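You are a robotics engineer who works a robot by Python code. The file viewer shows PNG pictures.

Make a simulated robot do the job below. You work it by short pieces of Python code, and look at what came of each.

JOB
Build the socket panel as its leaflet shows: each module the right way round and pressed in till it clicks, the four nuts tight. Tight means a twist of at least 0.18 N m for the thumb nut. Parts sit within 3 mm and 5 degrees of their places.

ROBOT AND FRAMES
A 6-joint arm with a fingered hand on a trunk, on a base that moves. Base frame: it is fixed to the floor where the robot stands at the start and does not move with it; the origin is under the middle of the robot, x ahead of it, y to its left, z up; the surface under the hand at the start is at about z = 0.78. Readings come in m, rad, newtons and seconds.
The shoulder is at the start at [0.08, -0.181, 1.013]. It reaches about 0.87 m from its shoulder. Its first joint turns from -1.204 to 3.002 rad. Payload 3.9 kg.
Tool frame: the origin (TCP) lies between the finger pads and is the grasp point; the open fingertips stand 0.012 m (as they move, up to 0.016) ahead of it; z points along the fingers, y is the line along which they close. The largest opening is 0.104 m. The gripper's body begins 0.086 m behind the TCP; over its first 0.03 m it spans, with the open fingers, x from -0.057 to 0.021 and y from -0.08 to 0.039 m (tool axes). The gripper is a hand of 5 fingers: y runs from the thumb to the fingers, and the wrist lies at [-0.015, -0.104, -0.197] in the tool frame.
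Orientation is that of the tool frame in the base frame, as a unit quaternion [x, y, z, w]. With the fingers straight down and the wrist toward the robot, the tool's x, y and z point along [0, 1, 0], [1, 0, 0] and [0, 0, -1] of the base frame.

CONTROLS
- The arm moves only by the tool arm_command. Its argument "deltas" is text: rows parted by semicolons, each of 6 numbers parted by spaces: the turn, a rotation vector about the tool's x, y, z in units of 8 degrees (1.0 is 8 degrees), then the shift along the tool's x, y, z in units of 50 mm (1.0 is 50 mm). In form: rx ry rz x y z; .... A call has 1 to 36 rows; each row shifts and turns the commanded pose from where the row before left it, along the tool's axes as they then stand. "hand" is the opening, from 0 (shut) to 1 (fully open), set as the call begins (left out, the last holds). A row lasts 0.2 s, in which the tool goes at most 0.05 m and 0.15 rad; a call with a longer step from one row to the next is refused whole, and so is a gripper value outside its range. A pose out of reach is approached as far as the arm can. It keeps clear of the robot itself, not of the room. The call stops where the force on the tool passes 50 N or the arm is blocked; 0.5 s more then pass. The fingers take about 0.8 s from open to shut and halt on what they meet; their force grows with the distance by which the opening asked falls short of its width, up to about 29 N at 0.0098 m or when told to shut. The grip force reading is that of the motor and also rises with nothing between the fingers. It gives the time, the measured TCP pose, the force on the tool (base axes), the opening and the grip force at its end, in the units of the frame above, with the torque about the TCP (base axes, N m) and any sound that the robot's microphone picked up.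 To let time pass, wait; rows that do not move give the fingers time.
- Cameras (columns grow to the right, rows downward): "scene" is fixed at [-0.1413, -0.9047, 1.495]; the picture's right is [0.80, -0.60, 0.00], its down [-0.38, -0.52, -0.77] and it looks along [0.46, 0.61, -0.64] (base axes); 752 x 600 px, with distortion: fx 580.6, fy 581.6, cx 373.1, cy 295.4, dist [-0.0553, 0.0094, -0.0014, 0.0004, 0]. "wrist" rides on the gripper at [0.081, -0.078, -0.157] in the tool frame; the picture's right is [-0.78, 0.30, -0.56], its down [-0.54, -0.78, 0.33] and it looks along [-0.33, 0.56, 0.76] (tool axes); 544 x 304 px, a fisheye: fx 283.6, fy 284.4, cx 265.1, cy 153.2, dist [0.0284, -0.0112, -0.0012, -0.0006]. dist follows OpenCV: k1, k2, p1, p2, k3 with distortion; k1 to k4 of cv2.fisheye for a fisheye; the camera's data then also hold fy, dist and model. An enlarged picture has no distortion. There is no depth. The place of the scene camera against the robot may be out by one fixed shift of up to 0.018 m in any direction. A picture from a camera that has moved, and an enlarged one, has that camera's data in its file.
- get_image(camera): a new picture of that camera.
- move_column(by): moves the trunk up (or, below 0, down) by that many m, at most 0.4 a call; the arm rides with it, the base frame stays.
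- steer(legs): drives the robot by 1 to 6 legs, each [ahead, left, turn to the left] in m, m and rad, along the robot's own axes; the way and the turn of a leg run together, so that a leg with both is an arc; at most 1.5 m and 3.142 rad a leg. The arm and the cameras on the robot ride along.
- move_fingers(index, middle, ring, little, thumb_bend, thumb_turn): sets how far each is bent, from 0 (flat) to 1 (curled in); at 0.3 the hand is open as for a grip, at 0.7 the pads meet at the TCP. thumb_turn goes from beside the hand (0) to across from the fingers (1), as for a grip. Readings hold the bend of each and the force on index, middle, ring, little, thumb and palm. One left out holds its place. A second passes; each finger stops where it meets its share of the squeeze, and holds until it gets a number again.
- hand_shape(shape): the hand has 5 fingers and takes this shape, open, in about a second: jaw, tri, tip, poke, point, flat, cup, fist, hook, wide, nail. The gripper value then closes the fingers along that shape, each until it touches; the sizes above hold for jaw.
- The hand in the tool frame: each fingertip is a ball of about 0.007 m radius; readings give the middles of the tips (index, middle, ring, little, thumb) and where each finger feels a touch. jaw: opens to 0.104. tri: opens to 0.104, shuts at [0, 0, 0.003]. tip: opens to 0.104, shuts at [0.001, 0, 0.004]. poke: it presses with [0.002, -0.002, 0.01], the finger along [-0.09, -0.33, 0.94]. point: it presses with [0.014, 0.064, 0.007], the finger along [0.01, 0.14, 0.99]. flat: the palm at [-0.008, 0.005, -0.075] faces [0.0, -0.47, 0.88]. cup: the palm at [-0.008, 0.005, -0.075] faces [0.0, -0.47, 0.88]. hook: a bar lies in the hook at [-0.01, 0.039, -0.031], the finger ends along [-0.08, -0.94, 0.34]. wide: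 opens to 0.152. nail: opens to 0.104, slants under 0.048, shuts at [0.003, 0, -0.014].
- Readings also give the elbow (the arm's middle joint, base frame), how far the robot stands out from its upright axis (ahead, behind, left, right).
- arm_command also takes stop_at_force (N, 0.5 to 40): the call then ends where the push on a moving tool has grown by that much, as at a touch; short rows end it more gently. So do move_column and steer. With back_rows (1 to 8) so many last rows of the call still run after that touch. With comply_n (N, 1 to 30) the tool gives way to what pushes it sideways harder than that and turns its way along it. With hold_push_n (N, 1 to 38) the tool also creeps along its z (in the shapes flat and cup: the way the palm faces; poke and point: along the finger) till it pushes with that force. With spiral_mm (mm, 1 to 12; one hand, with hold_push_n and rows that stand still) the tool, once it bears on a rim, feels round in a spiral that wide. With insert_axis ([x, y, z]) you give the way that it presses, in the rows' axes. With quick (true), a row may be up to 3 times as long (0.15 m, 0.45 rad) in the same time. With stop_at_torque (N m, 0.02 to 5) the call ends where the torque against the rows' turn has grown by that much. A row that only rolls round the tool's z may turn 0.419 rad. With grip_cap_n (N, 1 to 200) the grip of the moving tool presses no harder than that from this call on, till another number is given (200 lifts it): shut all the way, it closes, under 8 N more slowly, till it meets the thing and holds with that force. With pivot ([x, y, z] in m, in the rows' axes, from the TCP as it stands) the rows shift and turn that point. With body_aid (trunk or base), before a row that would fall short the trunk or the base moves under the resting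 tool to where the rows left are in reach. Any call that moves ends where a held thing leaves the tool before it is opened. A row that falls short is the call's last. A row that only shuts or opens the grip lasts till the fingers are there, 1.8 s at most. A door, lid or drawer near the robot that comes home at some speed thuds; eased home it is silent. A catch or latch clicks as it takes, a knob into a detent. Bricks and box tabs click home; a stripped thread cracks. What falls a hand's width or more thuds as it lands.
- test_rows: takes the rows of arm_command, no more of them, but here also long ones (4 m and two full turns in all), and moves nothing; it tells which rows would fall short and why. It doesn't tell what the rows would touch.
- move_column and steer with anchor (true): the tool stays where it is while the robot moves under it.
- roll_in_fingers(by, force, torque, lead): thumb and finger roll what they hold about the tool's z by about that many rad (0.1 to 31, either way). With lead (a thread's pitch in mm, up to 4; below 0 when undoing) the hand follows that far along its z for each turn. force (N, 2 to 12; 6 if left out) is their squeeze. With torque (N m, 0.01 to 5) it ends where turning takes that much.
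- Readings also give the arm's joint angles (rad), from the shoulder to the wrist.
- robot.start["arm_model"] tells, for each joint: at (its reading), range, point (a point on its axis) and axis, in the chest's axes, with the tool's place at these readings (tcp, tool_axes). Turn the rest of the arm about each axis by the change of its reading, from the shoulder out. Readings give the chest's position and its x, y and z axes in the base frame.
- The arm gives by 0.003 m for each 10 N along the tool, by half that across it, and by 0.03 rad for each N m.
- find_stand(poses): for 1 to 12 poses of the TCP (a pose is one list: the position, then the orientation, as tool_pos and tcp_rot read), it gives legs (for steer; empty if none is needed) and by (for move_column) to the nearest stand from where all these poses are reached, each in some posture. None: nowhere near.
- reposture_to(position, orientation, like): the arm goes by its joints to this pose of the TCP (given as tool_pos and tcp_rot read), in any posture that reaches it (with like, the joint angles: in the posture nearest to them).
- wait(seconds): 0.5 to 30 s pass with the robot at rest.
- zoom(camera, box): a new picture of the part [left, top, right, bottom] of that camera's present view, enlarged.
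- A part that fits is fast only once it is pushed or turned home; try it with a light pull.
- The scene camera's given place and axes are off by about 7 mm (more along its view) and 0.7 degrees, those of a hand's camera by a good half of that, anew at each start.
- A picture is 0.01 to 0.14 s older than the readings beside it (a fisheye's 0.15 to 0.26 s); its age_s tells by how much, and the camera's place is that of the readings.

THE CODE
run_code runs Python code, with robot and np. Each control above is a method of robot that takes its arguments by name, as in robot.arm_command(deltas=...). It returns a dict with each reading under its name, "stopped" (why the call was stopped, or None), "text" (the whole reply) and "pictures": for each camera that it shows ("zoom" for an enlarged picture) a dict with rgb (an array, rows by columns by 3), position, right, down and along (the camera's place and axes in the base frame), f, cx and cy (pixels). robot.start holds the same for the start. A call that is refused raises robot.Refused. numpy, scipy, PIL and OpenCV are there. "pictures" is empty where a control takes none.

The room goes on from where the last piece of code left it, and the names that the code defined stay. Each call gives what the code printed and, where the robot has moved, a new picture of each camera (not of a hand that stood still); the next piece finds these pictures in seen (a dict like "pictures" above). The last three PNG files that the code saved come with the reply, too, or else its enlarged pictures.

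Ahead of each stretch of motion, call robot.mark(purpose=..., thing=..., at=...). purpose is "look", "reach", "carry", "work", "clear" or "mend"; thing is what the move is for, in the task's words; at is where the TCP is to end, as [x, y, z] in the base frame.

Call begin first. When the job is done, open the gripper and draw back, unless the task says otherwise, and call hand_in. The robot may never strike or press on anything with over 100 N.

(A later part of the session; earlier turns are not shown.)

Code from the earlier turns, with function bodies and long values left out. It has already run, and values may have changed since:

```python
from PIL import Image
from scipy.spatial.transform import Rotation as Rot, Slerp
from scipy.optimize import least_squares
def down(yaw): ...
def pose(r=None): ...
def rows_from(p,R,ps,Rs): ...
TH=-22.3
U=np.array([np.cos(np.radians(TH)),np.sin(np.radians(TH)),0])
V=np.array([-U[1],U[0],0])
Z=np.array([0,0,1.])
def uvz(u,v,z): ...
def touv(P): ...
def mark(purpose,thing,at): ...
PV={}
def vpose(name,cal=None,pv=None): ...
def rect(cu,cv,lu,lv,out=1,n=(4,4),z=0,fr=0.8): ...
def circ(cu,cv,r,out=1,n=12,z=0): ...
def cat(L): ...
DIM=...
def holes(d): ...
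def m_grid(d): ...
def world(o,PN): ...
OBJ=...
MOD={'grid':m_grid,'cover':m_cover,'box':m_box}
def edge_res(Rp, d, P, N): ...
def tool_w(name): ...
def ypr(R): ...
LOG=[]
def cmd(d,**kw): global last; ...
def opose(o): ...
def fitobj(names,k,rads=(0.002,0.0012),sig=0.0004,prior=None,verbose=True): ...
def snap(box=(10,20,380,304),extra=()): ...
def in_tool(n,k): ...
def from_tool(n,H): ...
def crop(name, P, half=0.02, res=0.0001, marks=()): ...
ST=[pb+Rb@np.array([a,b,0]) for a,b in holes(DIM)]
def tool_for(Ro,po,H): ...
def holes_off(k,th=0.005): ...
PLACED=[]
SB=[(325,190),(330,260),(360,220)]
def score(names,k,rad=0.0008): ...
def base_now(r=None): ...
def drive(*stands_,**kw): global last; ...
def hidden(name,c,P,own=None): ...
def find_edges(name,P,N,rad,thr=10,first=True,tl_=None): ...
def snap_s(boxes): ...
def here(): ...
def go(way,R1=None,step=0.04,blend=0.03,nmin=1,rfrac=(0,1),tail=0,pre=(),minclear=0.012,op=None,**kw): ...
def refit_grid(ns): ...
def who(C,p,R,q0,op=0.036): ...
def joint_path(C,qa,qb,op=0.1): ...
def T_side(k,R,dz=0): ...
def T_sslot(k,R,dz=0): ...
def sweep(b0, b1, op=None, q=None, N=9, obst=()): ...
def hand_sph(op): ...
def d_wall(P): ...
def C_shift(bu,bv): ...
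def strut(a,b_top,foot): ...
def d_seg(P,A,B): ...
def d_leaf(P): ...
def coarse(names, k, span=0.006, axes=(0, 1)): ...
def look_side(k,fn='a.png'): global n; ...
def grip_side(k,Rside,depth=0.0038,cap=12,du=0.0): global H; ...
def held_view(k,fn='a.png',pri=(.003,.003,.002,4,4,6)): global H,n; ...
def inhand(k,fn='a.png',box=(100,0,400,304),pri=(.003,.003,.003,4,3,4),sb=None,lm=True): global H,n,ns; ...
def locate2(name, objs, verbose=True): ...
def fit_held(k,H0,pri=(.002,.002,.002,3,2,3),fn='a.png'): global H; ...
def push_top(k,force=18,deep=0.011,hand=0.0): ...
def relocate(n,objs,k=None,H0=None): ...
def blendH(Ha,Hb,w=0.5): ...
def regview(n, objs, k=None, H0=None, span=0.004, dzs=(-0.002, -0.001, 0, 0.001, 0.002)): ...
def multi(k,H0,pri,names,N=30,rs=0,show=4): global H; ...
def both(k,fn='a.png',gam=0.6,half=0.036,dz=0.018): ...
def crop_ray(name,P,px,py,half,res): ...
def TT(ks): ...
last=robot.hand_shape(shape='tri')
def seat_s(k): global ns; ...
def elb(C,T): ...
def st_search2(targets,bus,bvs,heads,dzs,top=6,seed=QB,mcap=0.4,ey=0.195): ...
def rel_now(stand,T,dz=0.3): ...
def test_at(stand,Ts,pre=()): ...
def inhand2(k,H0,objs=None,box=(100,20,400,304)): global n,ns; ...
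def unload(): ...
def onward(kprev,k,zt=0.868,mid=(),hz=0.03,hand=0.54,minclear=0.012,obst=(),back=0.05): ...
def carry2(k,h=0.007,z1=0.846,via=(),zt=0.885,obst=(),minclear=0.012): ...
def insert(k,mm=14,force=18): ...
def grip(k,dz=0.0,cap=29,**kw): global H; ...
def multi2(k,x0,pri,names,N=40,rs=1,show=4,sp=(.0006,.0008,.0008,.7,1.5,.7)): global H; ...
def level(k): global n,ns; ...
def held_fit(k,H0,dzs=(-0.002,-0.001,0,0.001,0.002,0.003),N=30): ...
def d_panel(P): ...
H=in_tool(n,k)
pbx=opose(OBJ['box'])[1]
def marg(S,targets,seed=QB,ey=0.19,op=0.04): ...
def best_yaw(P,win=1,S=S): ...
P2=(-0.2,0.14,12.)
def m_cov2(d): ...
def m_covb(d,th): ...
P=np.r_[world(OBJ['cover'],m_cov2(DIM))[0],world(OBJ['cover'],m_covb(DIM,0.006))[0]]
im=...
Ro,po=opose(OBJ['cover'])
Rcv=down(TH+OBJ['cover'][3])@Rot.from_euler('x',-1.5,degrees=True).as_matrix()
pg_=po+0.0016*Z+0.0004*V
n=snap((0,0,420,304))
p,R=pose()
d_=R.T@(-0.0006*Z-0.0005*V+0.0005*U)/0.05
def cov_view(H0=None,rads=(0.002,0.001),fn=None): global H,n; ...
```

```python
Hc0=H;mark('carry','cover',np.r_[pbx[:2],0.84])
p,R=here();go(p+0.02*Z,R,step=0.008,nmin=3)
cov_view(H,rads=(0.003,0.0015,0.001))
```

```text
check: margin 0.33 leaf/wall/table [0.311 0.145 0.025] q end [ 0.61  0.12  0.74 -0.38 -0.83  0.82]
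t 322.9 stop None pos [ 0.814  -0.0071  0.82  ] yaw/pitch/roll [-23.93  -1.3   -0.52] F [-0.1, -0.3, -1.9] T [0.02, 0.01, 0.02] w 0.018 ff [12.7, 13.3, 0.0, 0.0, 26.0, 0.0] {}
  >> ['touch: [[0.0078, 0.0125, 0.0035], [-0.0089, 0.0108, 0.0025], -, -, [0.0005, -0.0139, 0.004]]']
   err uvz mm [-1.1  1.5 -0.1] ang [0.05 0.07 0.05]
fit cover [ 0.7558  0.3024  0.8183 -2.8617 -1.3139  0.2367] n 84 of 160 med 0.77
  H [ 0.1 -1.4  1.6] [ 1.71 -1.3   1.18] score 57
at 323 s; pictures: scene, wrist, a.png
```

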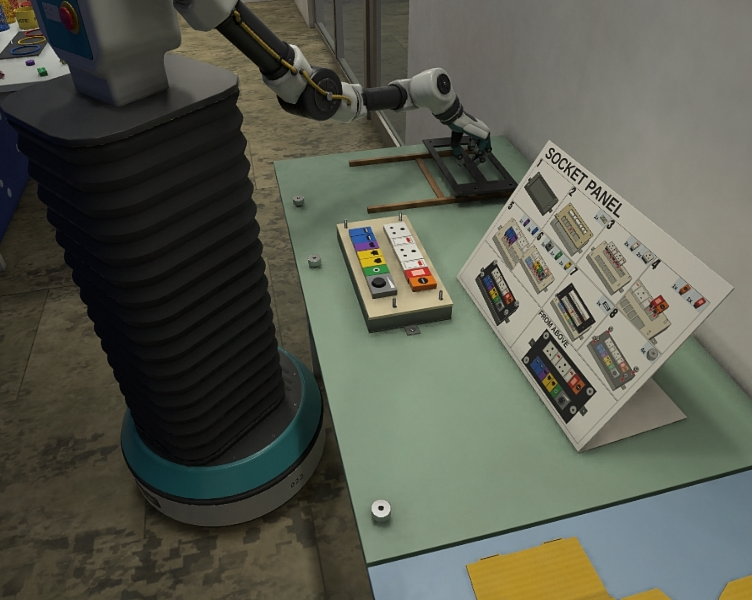

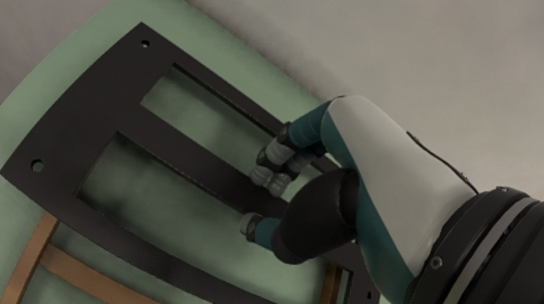

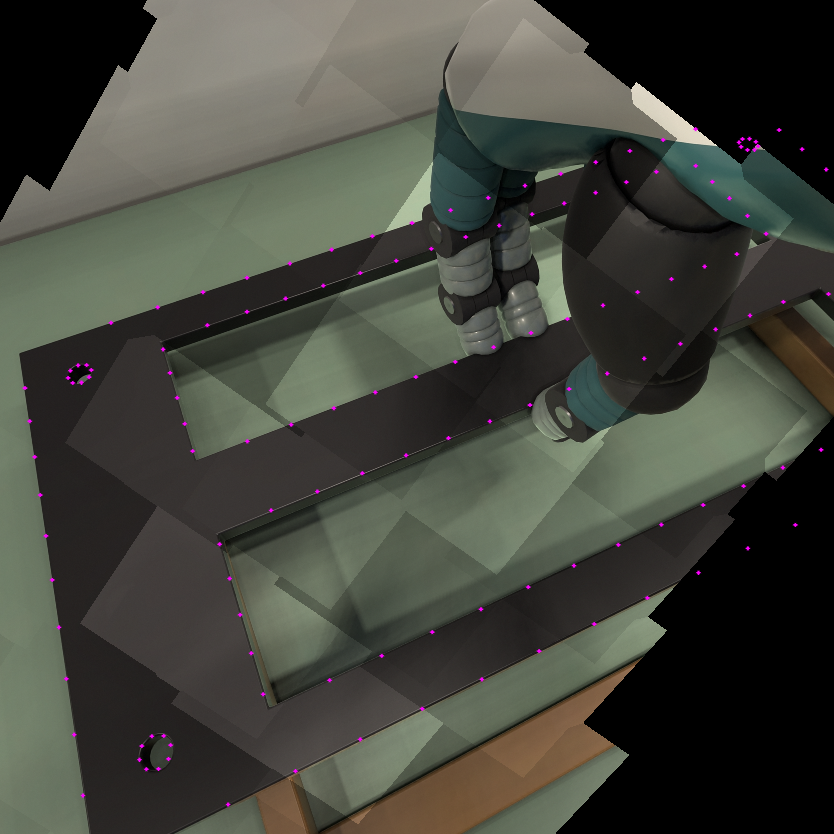

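```python
p,R=here();go(np.r_[p[:2],0.872],R,step=0.026,nmin=2)
cov_view(H,rads=(0.003,0.0015,0.001))
```

```text
check: margin 0.48 leaf/wall/table [0.313 0.145 0.049] q end [ 0.58  0.13  0.97 -0.32 -1.02  0.73]
t 324.2 stop None pos [ 0.8147 -0.0063  0.8733] yaw/pitch/roll [-23.93  -1.3   -0.52] F [0.0, -0.2, -1.5] T [-0.01, 0.02, -0.01] w 0.018 ff [12.8, 13.1, 0.0, 0.0, 26.0, 0.0] {}
  >> ['touch: [[0.0077, 0.0118, 0.0032], [-0.0091, 0.0107, 0.0037], -, -, [-0.0003, -0.0128, 0.0033]]']
   err uvz mm [-1.   1.   1.3] ang [0.09 0.03 0.04]
fit cover [ 0.7565  0.3027  0.8706 -2.7086 -1.1275  0.4735] n 85 of 160 med 0.49
  H [ 0.1 -1.   1.7] [ 1.83 -1.2   1.02] score 59
at 324 s; pictures: scene, wrist, a.png
```

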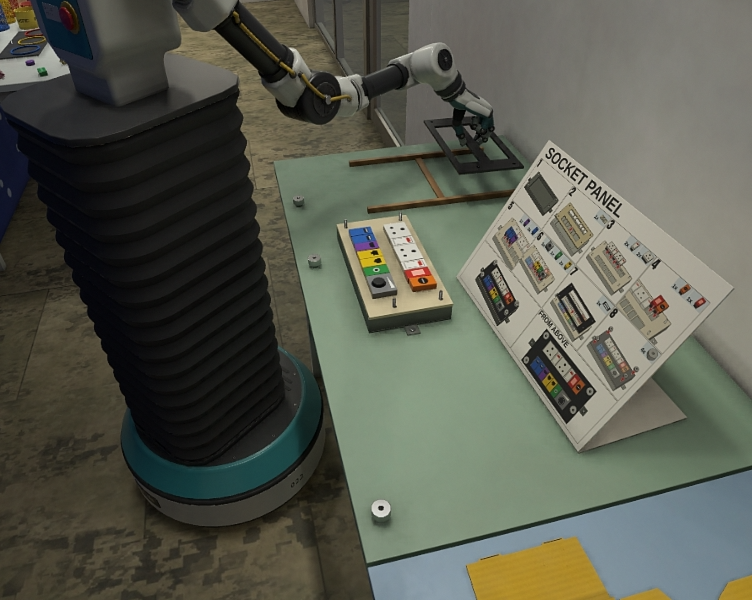

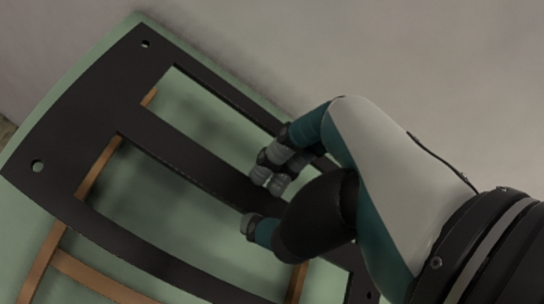

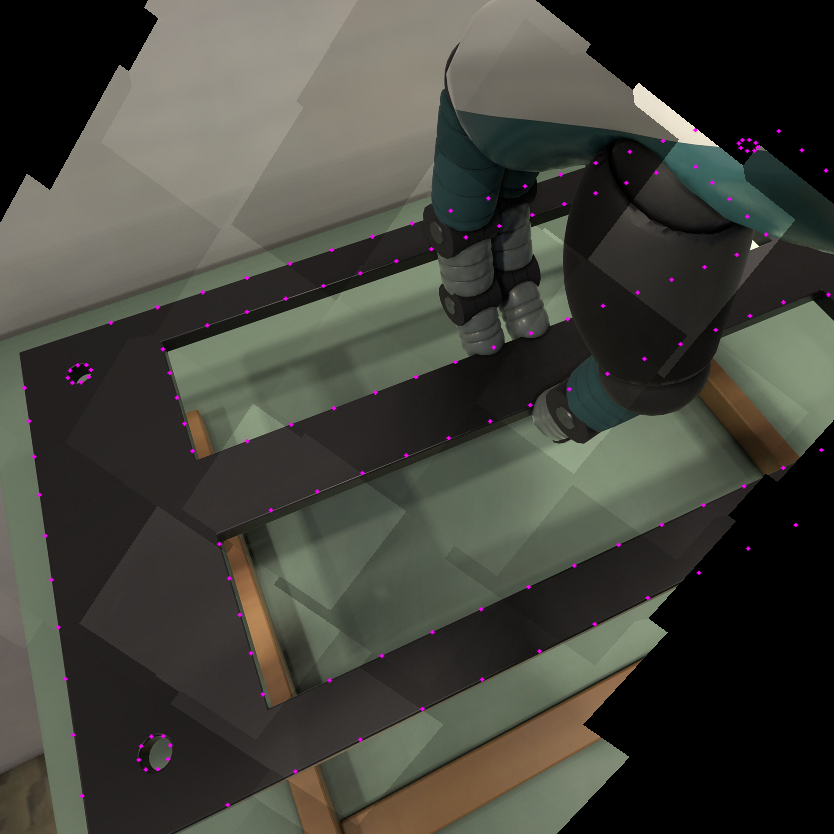

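```python
sweep(base_now(),P2,N=9)
drive(P2)
cov_view(H,rads=(0.003,0.0015,0.001))
```

```text
sweep: leaf 0.237 wall 0.149 column 0.059 [] tool [[0.753, 0.305, 0.876], [0.63, 0.245, 0.876], [0.504, 0.187, 0.876]]
t 326.7 stop None pos [ 0.5404 -0.0197  0.8733] yaw/pitch/roll [-26.67  -1.34  -0.65] F [0.3, 0.6, -1.8] T [0.01, 0.02, 0.0] w 0.018 ff [12.8, 13.8, 0.0, 0.0, 26.5, 0.1] {}
   base [-0.197  0.142 12.204] tool uvz [0.507 0.187 0.873]
fit cover [ 0.5082  0.1853  0.8703 -4.5308 -1.2787  0.2892] n 85 of 160 med 0.86
  H [-0.2 -1.3  1.5] [ 1.82 -1.3   0.08] score 59
at 327 s; pictures: scene, wrist, a.png
```

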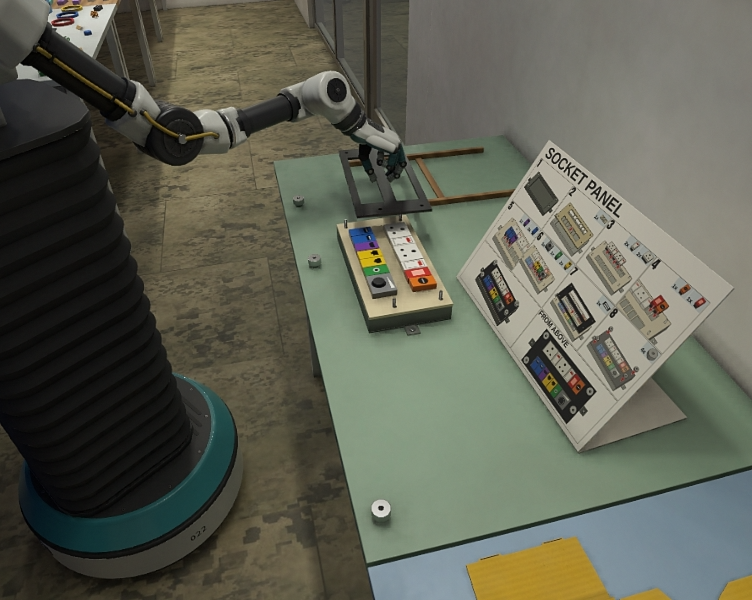

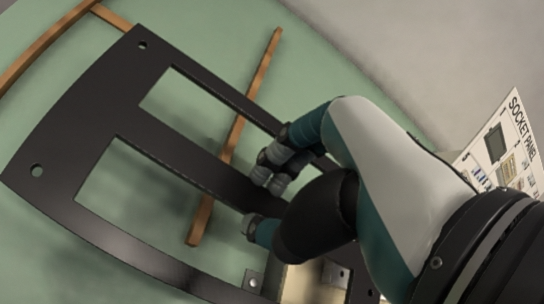

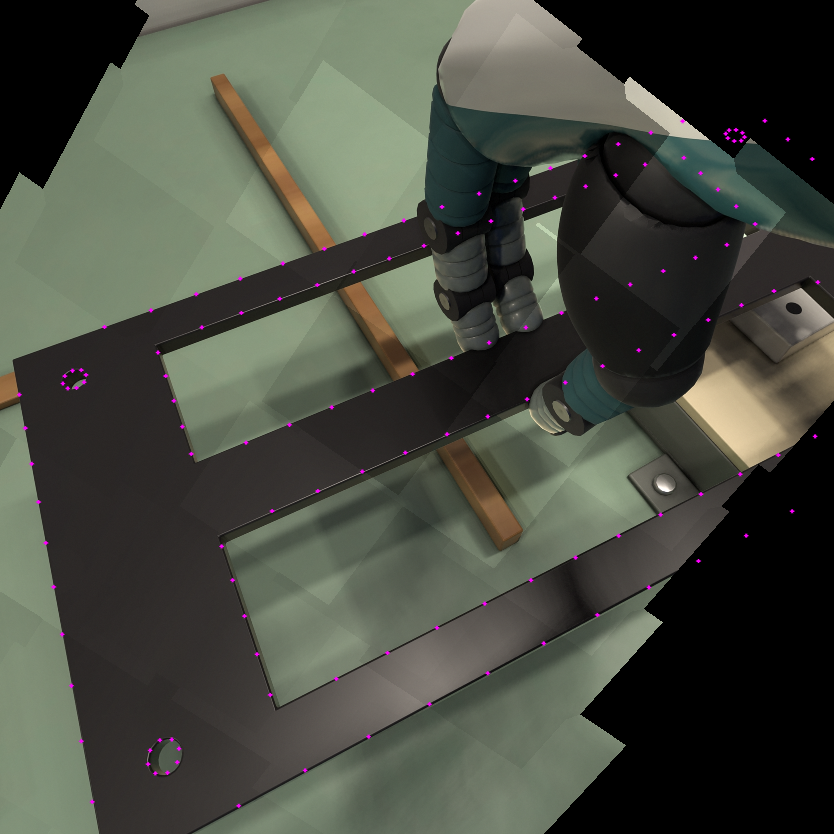

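```python
ns=snap_s(SB);OBJ['grid'][3]=-0.47;refit_grid(ns)
Rb,pb=opose(OBJ['box']);ZT=0.8354
def cov_pose(h): return Rb,np.r_[pb[:2],ZT+0.006+h]
pt,Rt=tool_for(*cov_pose(0.008),H);p,R=here()
go([uvz(0.468,0.08,0.868),np.r_[pt[:2],0.864],pt],Rt,step=0.03,blend=0.015,rfrac=(0,0.6))
n=snap((0,0,372,304));ns=snap_s(SB);OBJ['cover']=from_tool(n,H);Hc1=H
print(coarse([ns],'cover',0.004));fitobj(ns,'cover',(0.0015,0.001),prior=(from_tool(n,H),np.array([.004,.004,.002,2,1,1])))
holes_off('cover',0.006)
P=world(OBJ['cover'],MOD['cover'](DIM))[0]
Image.fromarray(crop(ns,uvz(0.464,-0.06,0.84),0.11,0.00022,P)).save('a.png')
Image.fromarray(crop(n,opose(OBJ['cover'])[1]+0.04*V,0.125,0.0003,np.r_[P,world(OBJ['grid'],m_grid(DIM))[0]])).save('b.png')
```

```text
fit grid [ 0.4645 -0.0364  0.8171 -0.3367] n 84 of 214 med 0.22
   check: margin 0.55 leaf/wall/table [0.112 0.396 0.073] q end [ 0.04  0.63  1.45  0.25 -0.93  0.69]
t 329.1 stop None pos [ 0.4146 -0.2069  0.8524] yaw/pitch/roll [-22.83  -2.07   0.41] F [0.3, -0.3, -1.2] T [0.01, -0.03, -0.01] w 0.0179 ff [12.6, 14.0, 0.0, 0.0, 26.5, 0.0] {}
  >> ['touch: [[0.0081, 0.0126, 0.0034], [-0.0093, 0.0114, 0.0023], -, -, [-0.0004, -0.013, 0.0013]]']
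   err uvz mm [-3.3  1.7  1.4] ang [-0.08  0.12 -0.15]
(np.float64(86.37117840558646), np.float64(-0.00040000000000000105), np.float64(0.0001999999999999988))
fit cover [ 0.4636 -0.0326  0.8482 -0.1577  0.4572  0.164 ] n 110 of 160 med 0.23
holes-studs [[-1.3, 3.6, 32.0], [-1.3, 3.0, 32.3], [0.1, 3.6, 29.9], [0.1, 3.2, 30.1]]
at 329 s; pictures: scene, wrist, a.png, b.png
```

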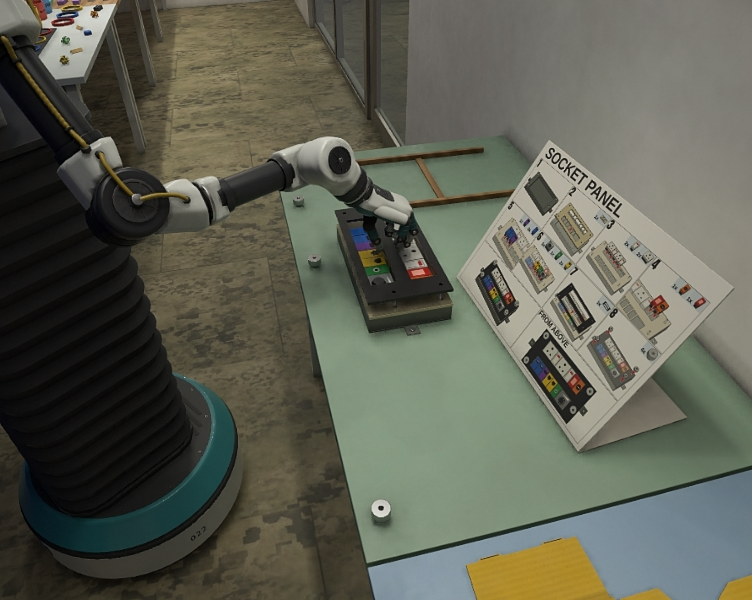

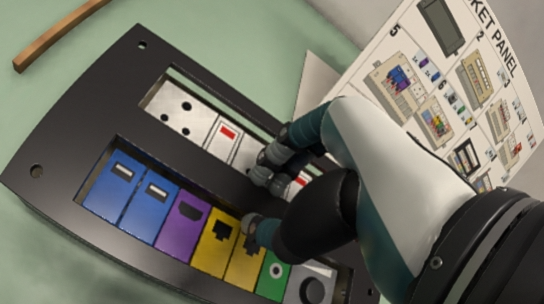

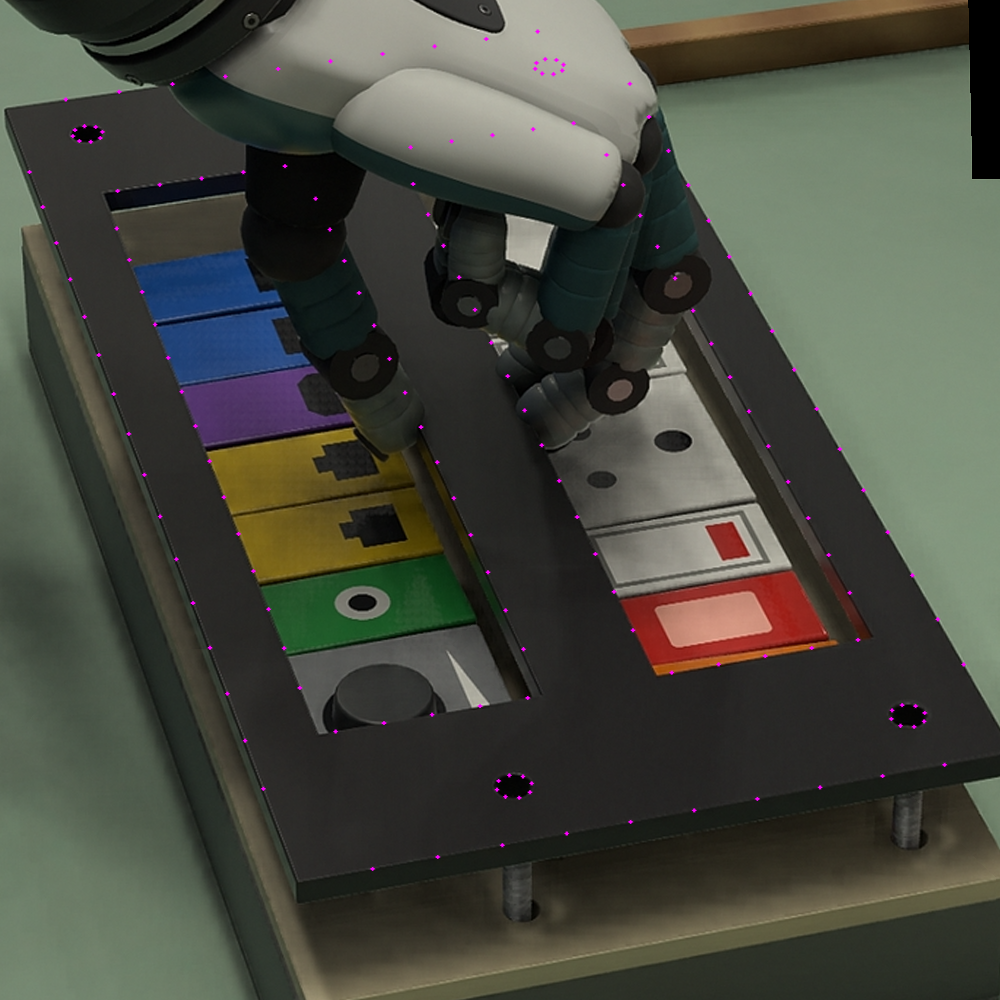

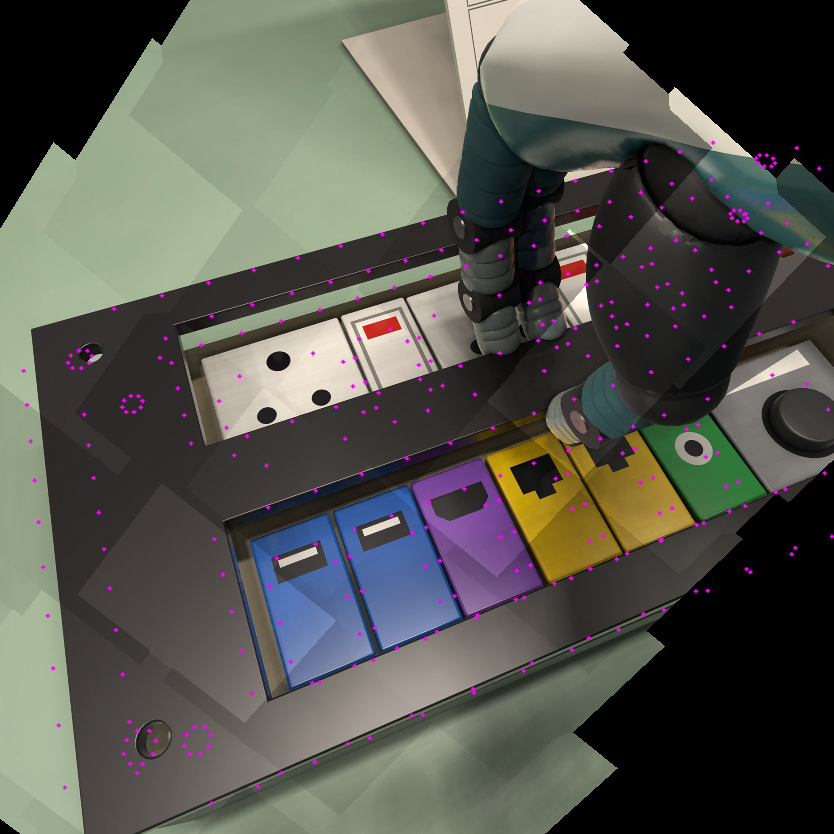

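```python
_hidden0=hidden if 'COVOCC' not in globals() else _hidden0
COVOCC=[None]
def hidden(name,c,P,own=None):
    hid=_hidden0(name,c,P)
    if COVOCC[0] is not None:
        Ro,po=opose(COVOCC[0]);cl_=(c-po)@Ro;Pl=(P-po)@Ro;below=Pl[:,2]<-0.0065;blk=np.zeros(len(P),bool);m=0.0012;cls=[]
        for zz in(0,-0.006):
            t=(zz-cl_[2])/(Pl[:,2]-cl_[2]);X=cl_+t[:,None]*(Pl-cl_)
            out=(np.abs(X[:,0])>DIM['W']/2+m)|(np.abs(X[:,1])>DIM['L']/2+m);win=(np.abs(np.abs(X[:,0])-DIM['row'])<DIM['cwl']/2-m)&(np.abs(X[:,1])<DIM['cwv']/2-m)
            cls.append(np.where(out,1,np.where(win,2,0)))
        hid=hid|(below&((cls[0]==0)|(cls[0]!=cls[1])))
    return hid
def cov_meas(H0,dzs=(-0.002,-0.001,0,0.001,0.002),new=True,show=True):
    global n,ns,H
    if new: n=snap((0,0,372,304));ns=snap_s(SB)
    PV[n]=np.zeros(6);COVOCC[0]=None;x0=from_tool(n,H0);OBJ['cover']=x0.copy()
    fitobj(n,'cover',(0.003,0.0015,0.001),sig=0.0008,prior=(x0,np.array([.003,.003,.002,3,3,3])),verbose=False);Hw=in_tool(n,'cover');COVOCC[0]=OBJ['cover'].copy()
    regview(n,['grid']+PLACED,dzs=dzs);OBJ['cover']=from_tool(n,Hw);COVOCC[0]=OBJ['cover'].copy();print('  wrist only',OBJ['cover'].round(4));holes_off('cover',0.006)
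    xw=OBJ['cover'].copy();coarse([ns],'cover',0.003);fitobj(ns,'cover',(0.0012,0.001),prior=(xw,np.array([.004,.004,.0004,2,1,1])));holes_off('cover',0.006)
    xs=OBJ['cover'].copy();ow=[]
    for v_,x in((n,xw),(ns,xs)):
        P,N=world(x,MOD['cover'](DIM));g,d,off=find_edges(v_,P,N,0.001);ow.append((v_,g,d[g],None))
    for kk in['grid']+PLACED:
        P,N=world(OBJ[kk],MOD[kk](DIM));g,d,off=find_edges(n,P,N,0.0008,first=False);ow.append((n,g,d[g],(P,N)))
    PN=MOD['cover'](DIM)
    def f(x,raw_=False):
        PNw=world(x[:6],PN);r=[]
        for v_,g,d,fx in ow:
            P,N=fx or PNw;r.append(edge_res(vpose(v_,None,{n:x[6:]}),d,P[g],N[g])/(0.00016 if v_[0]=='s' else 0.0012 if fx else 0.0006))
        if raw_: return r
        r=np.concatenate(r);return np.r_[np.sign(r)*np.sqrt(np.log1p(r*r)),x[6:9]/0.002,x[9:]/0.002]
    x=least_squares(f,np.r_[(xw+xs)/2,PV[n]],x_scale=np.r_[[1e-3]*3,[.3]*3,[1e-3]*6]).x;OBJ['cover']=x[:6];PV[n]=x[6:];r=f(x,True);COVOCC[0]=x[:6].copy()
    print('  joint',x[:6].round(4),[(len(a),np.median(np.abs(a)).round(2)) for a in(r[0],r[1],np.concatenate(r[2:]))],(PV[n]*1000).round(1));holes_off('cover',0.006);H=in_tool(n,'cover')
    if show:
        P=np.concatenate([world(OBJ[x],MOD[x](DIM))[0] for x in['cover','grid']+PLACED]);Image.fromarray(crop(n,opose(OBJ['cover'])[1]+0.05*V,0.11,0.00022,P[~hidden(n,vpose(n)[1],P)])).save('b.png')
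        ims=[]
        for v_,i in((n,1),(n,0),(ns,3),(ns,2)):
            tip=np.r_[ST[i][:2],ZT];M=np.r_[tip+0.0022*circ(0,0,1,n=8)[0],P[:160]];ims.append(crop(v_,tip+0.003*Z-0.006*Z*(v_[0]=='s'),0.018,0.0001,M)[:360,:360])
        Image.fromarray((255*(np.hstack(ims)/255.)**0.6).astype(np.uint8)).save('a.png')
cov_meas(Hc1,new=False)
```

```text
best [ 0.92  0.6  -0.6   1.  ] per dz [np.float64(0.74), np.float64(0.82), np.float64(0.88), np.float64(0.92), np.float64(0.92)]
  reg 152 0.76 [ 0.3  0.6 -1.4 -0.5 -0.3 -1.6] view - reading [ 1.9 -0.7 -0.1]
  wrist only [ 0.4629 -0.035   0.8506 -0.3823  0.0773  0.2132]
holes-studs [[-1.4, 1.0, 33.4], [-1.4, 0.8, 33.9], [-1.0, 1.0, 33.1], [-1.0, 0.8, 33.4]]
fit cover [ 0.463  -0.0347  0.8497 -0.2074  0.318   0.3564] n 110 of 160 med 0.45
holes-studs [[-1.7, 1.5, 32.9], [-1.7, 0.9, 33.7], [-0.5, 1.5, 31.5], [-0.5, 1.1, 32.0]]
  joint [ 0.463  -0.035   0.8499 -0.2687  0.3302  0.178 ] [(85, np.float64(1.03)), (110, np.float64(0.85)), (152, np.float64(0.6))] [ 0.8 -0.2 -0.9 -0.4 -0.1 -1.6]
holes-studs [[-1.6, 1.1, 33.4], [-1.6, 0.7, 33.8], [-0.6, 1.1, 31.9], [-0.6, 0.8, 32.2]]
at 329 s; pictures: b.png, a.png
```

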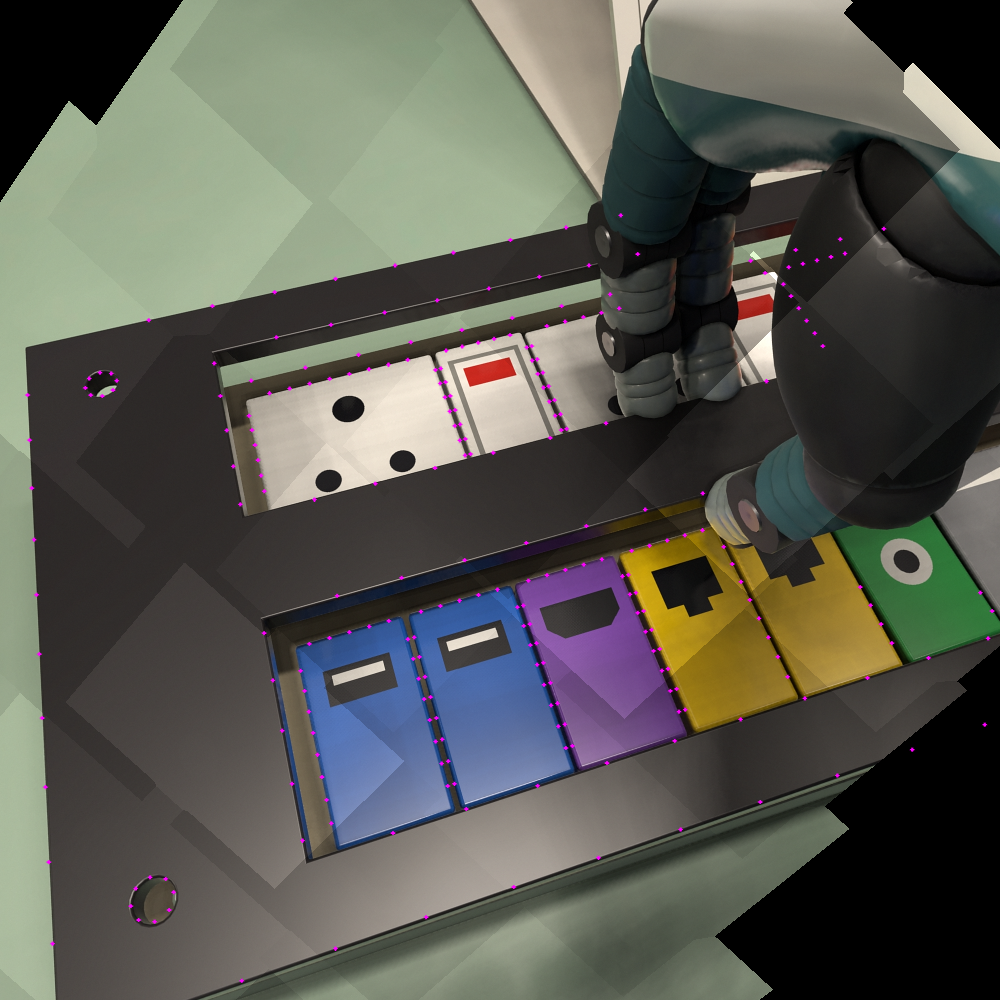

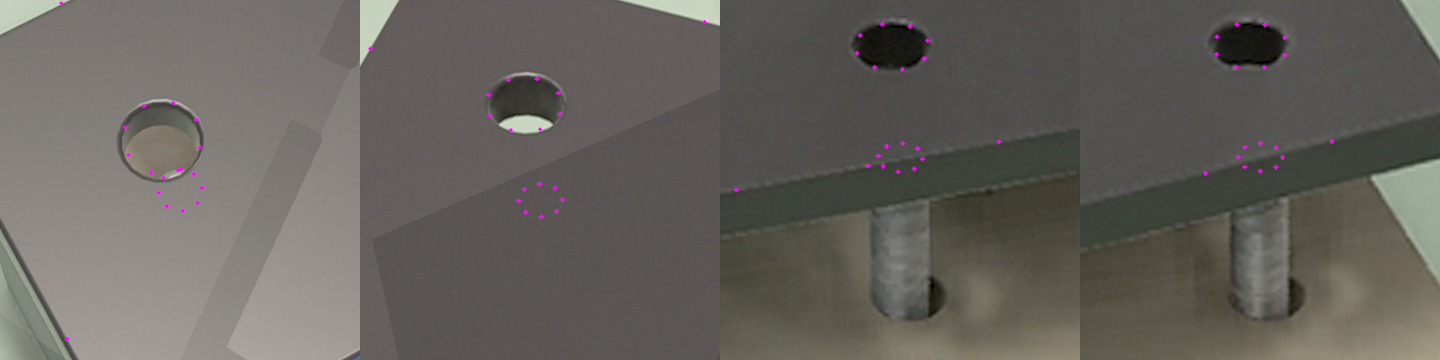

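```python
pt,Rt=tool_for(*cov_pose(0.002),H);Hc2=H
go(pt,Rt,step=0.004,nmin=2,stop_at_force=3)
cov_meas(Hc2)
```

```text
check: margin 0.82 leaf/wall/table [0.111 0.435 0.068] q end [ 0.04  0.61  1.43  0.21 -0.92  0.69]
t 330.0 stop None pos [ 0.4171 -0.2085  0.8455] yaw/pitch/roll [-22.83  -2.07   0.41] F [0.7, 0.6, -1.4] T [0.02, 0.0, -0.01] w 0.0179 ff [12.5, 13.9, 0.0, 0.0, 26.5, 0.0] {}
  >> ['touch: [[0.0082, 0.0121, 0.0047], [-0.0093, 0.0118, 0.0026], -, -, [-0.0013, -0.0126, 0.0017]]']
   err uvz mm [ 0.1  1.1 -0.2] ang [ 0.37 -0.02  0.24]
  best [ 0.91  3.   -1.8   2.  ] per dz [np.float64(0.77), np.float64(0.84), np.float64(0.9), np.float64(0.91), np.float64(0.91)]
  reg 162 0.62 [ 2.2  0.4  0.4 -1.2  1.2 -2.7] view - reading [0.  0.2 0.2]
  wrist only [ 0.4639 -0.0347  0.8439 -0.3571  0.0925 -0.0289]
holes-studs [[-0.5, 1.3, 27.1], [-0.5, 1.1, 27.0], [0.1, 1.3, 26.7], [0.1, 1.1, 26.6]]
fit cover [ 0.4648 -0.0344  0.8431 -0.1982  0.3327  0.2512] n 111 of 160 med 0.44
holes-studs [[0.1, 1.9, 26.5], [0.1, 1.3, 27.1], [1.3, 1.9, 25.0], [1.3, 1.5, 25.4]]
  joint [ 0.4647 -0.0349  0.8434 -0.192   0.2801  0.3095] [(85, np.float64(1.11)), (111, np.float64(0.69)), (154, np.float64(0.53))] [ 0.1 -1.  -0.4 -1.   0.6 -2.1]
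holes-studs [[-0.1, 1.4, 26.7], [-0.1, 0.8, 27.3], [1.2, 1.4, 25.4], [1.2, 0.9, 25.8]]
at 330 s; pictures: scene, wrist, b.png, a.png
```

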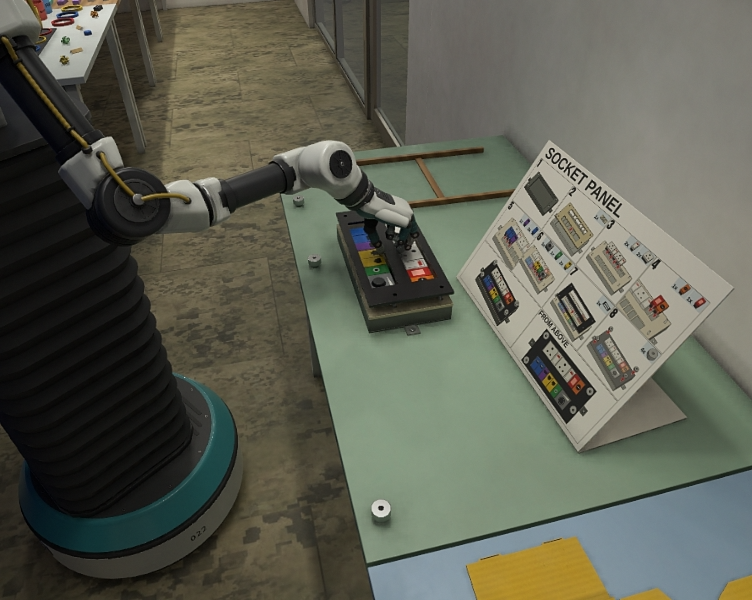

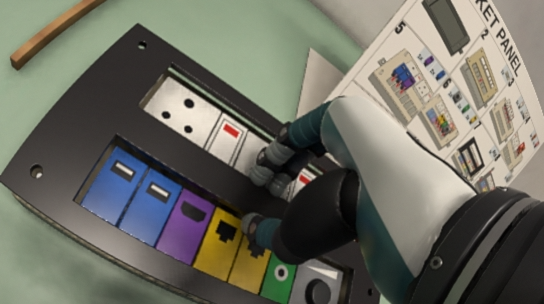

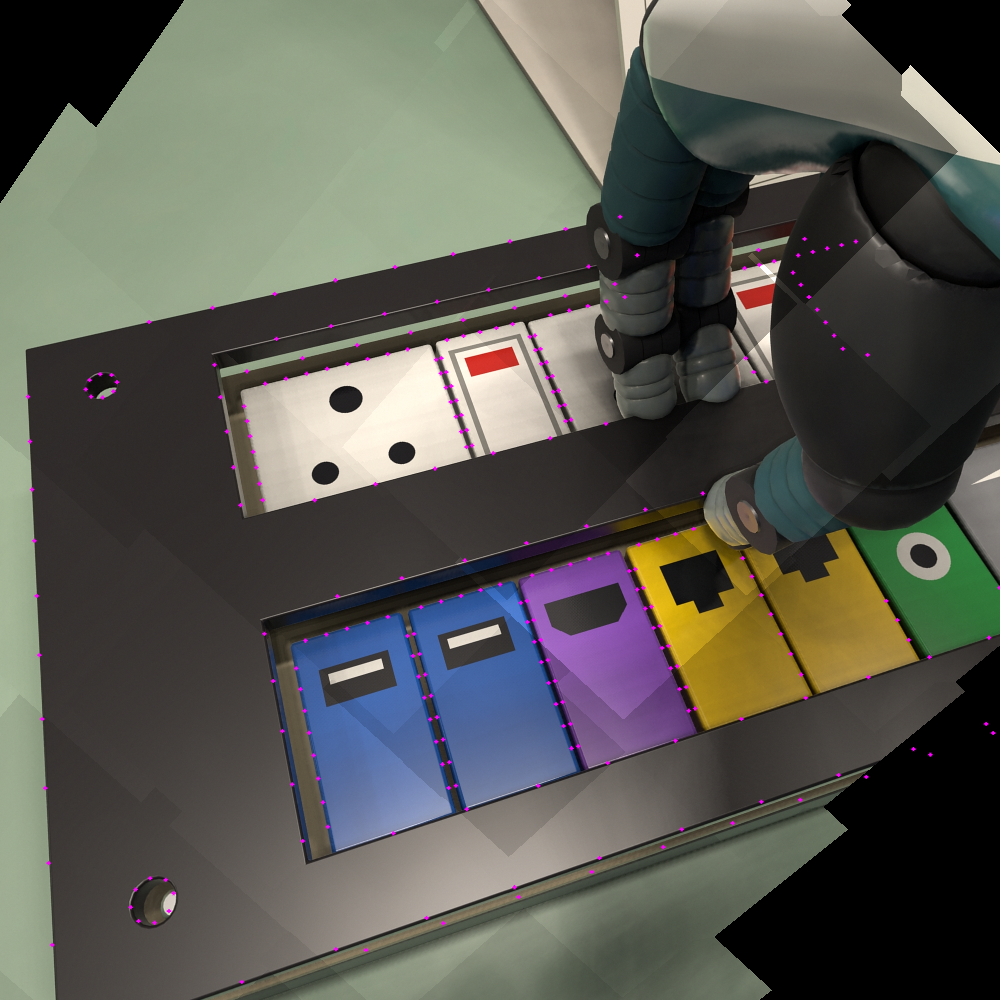

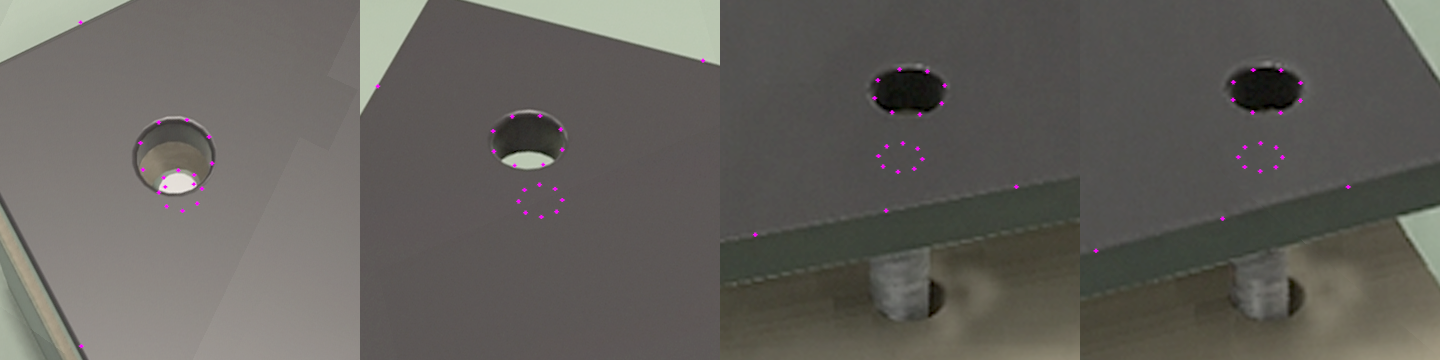

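```python
def nudge(d,w=(0,0,0),nrow=1,**kw):
    p,R=pose();s=R.T@uvz(*d)*1e-3/0.05/nrow;r=R.T@uvz(*w)/8/nrow
    return cmd('; '.join([' '.join('%.5f'%x for x in list(r)+list(s))]*nrow),**kw)
Hc3=H
nudge((-0.6,-1.15,-0.4),(-0.1,0,-0.2),nrow=2)
cov_meas(Hc3)
```

```text
t 330.5 stop None pos [ 0.4154 -0.2106  0.8448] yaw/pitch/roll [-22.83  -2.07   0.41] F [0.0, 0.2, -0.8] T [-0.01, -0.02, 0.0] w 0.0173 ff [12.6, 13.8, 0.0, 0.0, 26.4, 0.0] {}
  >> ['touch: [[0.0078, 0.012, 0.0038], [-0.0095, 0.0116, 0.0031], -, -, [-0.0012, -0.0131, 0.0028]]']
  best [ 0.91  1.6  -2.8   2.  ] per dz [np.float64(0.81), np.float64(0.81), np.float64(0.85), np.float64(0.91), np.float64(0.91)]
  reg 147 0.55 [ 2.7 -0.1  1.3 -1.3 -0.3 -3.3] view - reading [0.5 2.4 0.8]
  wrist only [ 0.4637 -0.0351  0.8438 -0.3028  0.152   0.0094]
holes-studs [[-0.8, 1.0, 27.1], [-0.8, 0.7, 27.1], [-0.0, 1.0, 26.4], [-0.0, 0.7, 26.4]]
fit cover [ 0.4644 -0.0358  0.8429 -0.2181  0.2981  0.2806] n 112 of 160 med 0.5
holes-studs [[-0.3, 0.4, 26.2], [-0.3, -0.1, 26.7], [0.9, 0.4, 24.8], [0.9, 0.0, 25.2]]
  joint [ 0.4645 -0.0353  0.8425 -0.1954  0.35    0.1594] [(85, np.float64(1.21)), (111, np.float64(0.74)), (154, np.float64(0.61))] [ 0.7  0.1  0.6 -1.5 -0.8 -2.2]
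holes-studs [[-0.2, 0.9, 26.1], [-0.2, 0.4, 26.4], [1.1, 0.9, 24.5], [1.1, 0.5, 24.7]]
at 331 s; pictures: scene, wrist, b.png, a.png
```

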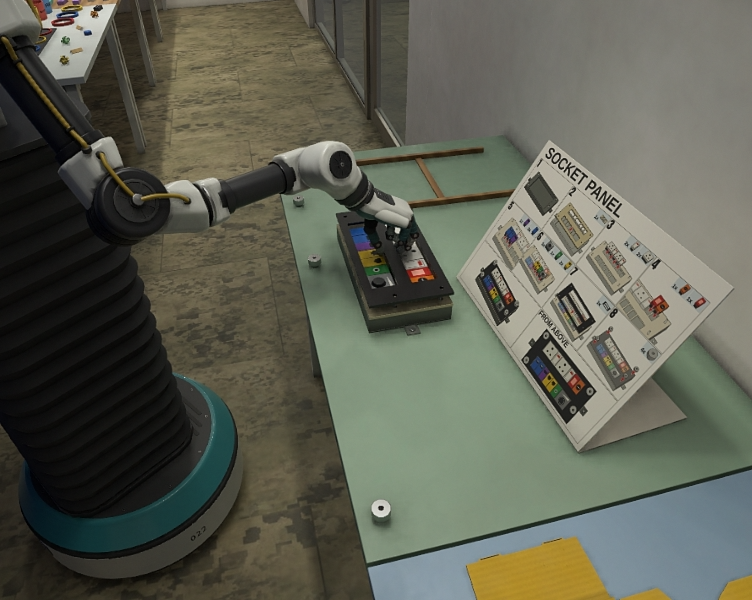

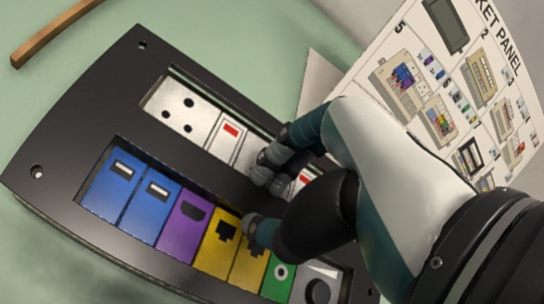

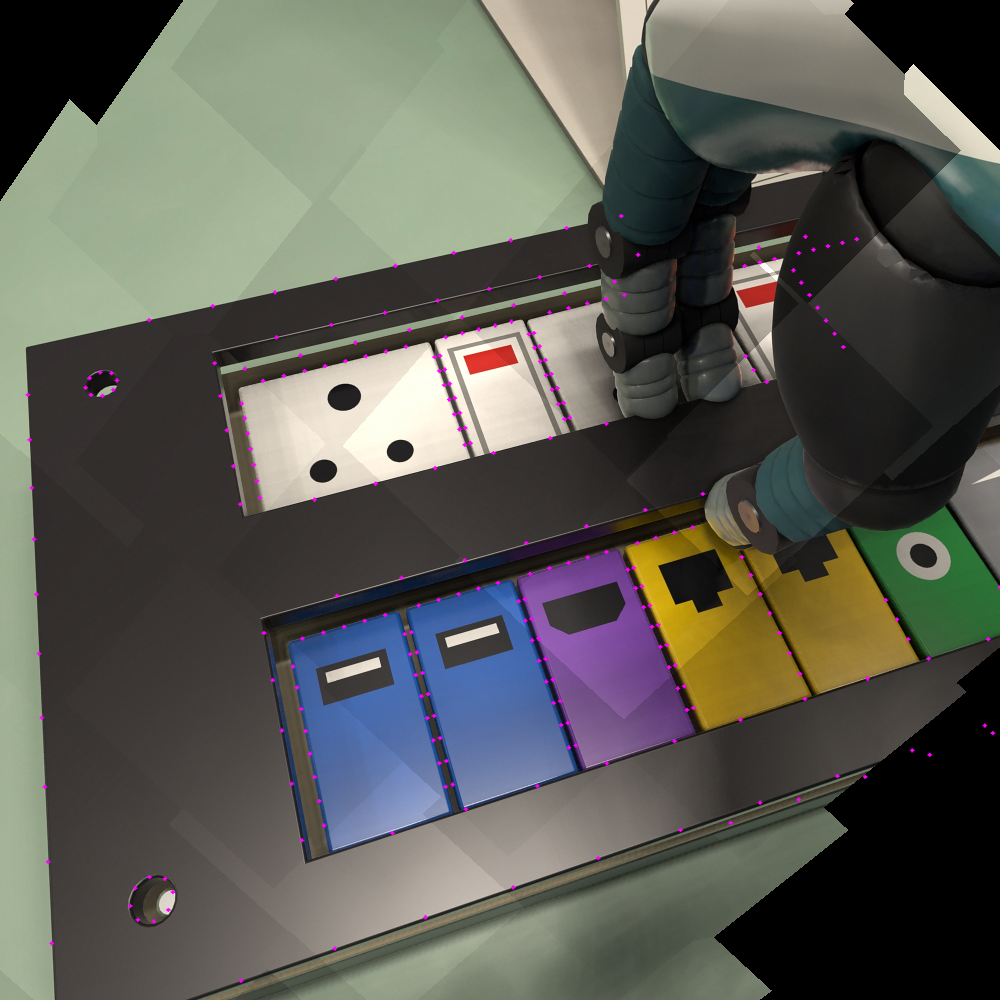

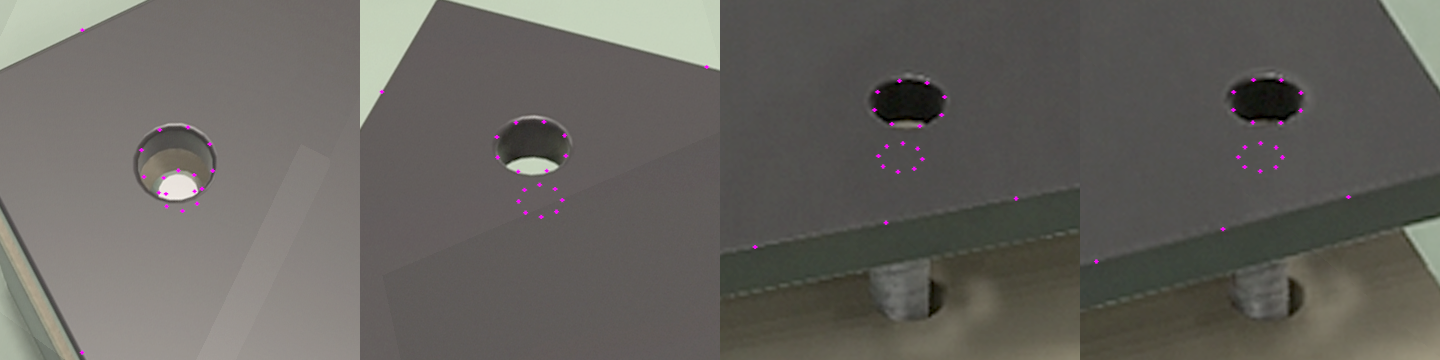

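```python
Hc4=H
p,R=pose();ps=[p+uvz(-0.35,-0.3,-0.3)*1e-3]+[p+uvz(-0.35,-0.3,-z_)*1e-3 for z_ in(1.5,2.7,3.9,5.1,6.3)]
cmd(rows_from(p,R,ps,[R]*6),stop_at_force=3);print(last['fingertips'])
cov_meas(Hc4)
```

```text
t 332.1 stop stopped in row 5: the force on the tool changed by as much as was asked; the commanded pose now lies on the row's line, as far along as the tool got pos [ 0.4143 -0.2089  0.8437] yaw/pitch/roll [-22.68  -1.97   0.35] F [0.2, 0.7, -0.8] T [0.05, 0.05, 0.03] w 0.0172 ff [13.4, 13.6, 0.1, 0.0, 27.3, 0.0] {}
  >> ['touch: [[0.0083, 0.0117, 0.0024], [-0.0091, 0.011, 0.0024], -, -, [-0.0003, -0.0137, 0.0036]]', "stopped in row 5: the force on the tool changed by as much as was asked; the commanded pose now lies on the row's line, as far along as the tool got"]
[[0.0073, 0.0154, 0.0046], [-0.0084, 0.0153, 0.0037], [-0.0251, -0.004, -0.0661], [-0.0368, -0.0053, -0.0688], [0.0004, -0.0173, 0.0026]]
  best [0.93 0.2  0.6  1.  ] per dz [np.float64(0.83), np.float64(0.86), np.float64(0.86), np.float64(0.93), np.float64(0.93)]
  reg 183 0.81 [ 4.2  2.2  0.1  0.6  1.2 -1.6] view - reading [ 1.  -0.4 -0.5]
  wrist only [ 0.4621 -0.0363  0.8416 -0.0256 -0.0034 -0.3386]
holes-studs [[-3.0, 0.1, 24.8], [-3.0, -0.9, 24.1], [-0.9, 0.1, 24.8], [-0.9, -0.6, 24.3]]
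fit cover [ 0.4631 -0.0361  0.8406  0.0565  0.1827 -0.0476] n 112 of 160 med 0.53
holes-studs [[-2.2, 0.4, 24.0], [-2.2, -0.7, 23.9], [0.2, 0.4, 23.2], [0.2, -0.4, 23.1]]
  joint [ 0.4628 -0.0364  0.8409  0.1282  0.1806 -0.1248] [(84, np.float64(0.99)), (112, np.float64(0.65)), (183, np.float64(0.63))] [ 2.1  1.7 -0.5  0.6  0.7 -1.1]
holes-studs [[-2.7, 0.1, 24.4], [-2.7, -1.1, 24.1], [0.1, 0.1, 23.5], [0.1, -0.8, 23.3]]
at 332 s; pictures: scene, wrist, b.png, a.png
```

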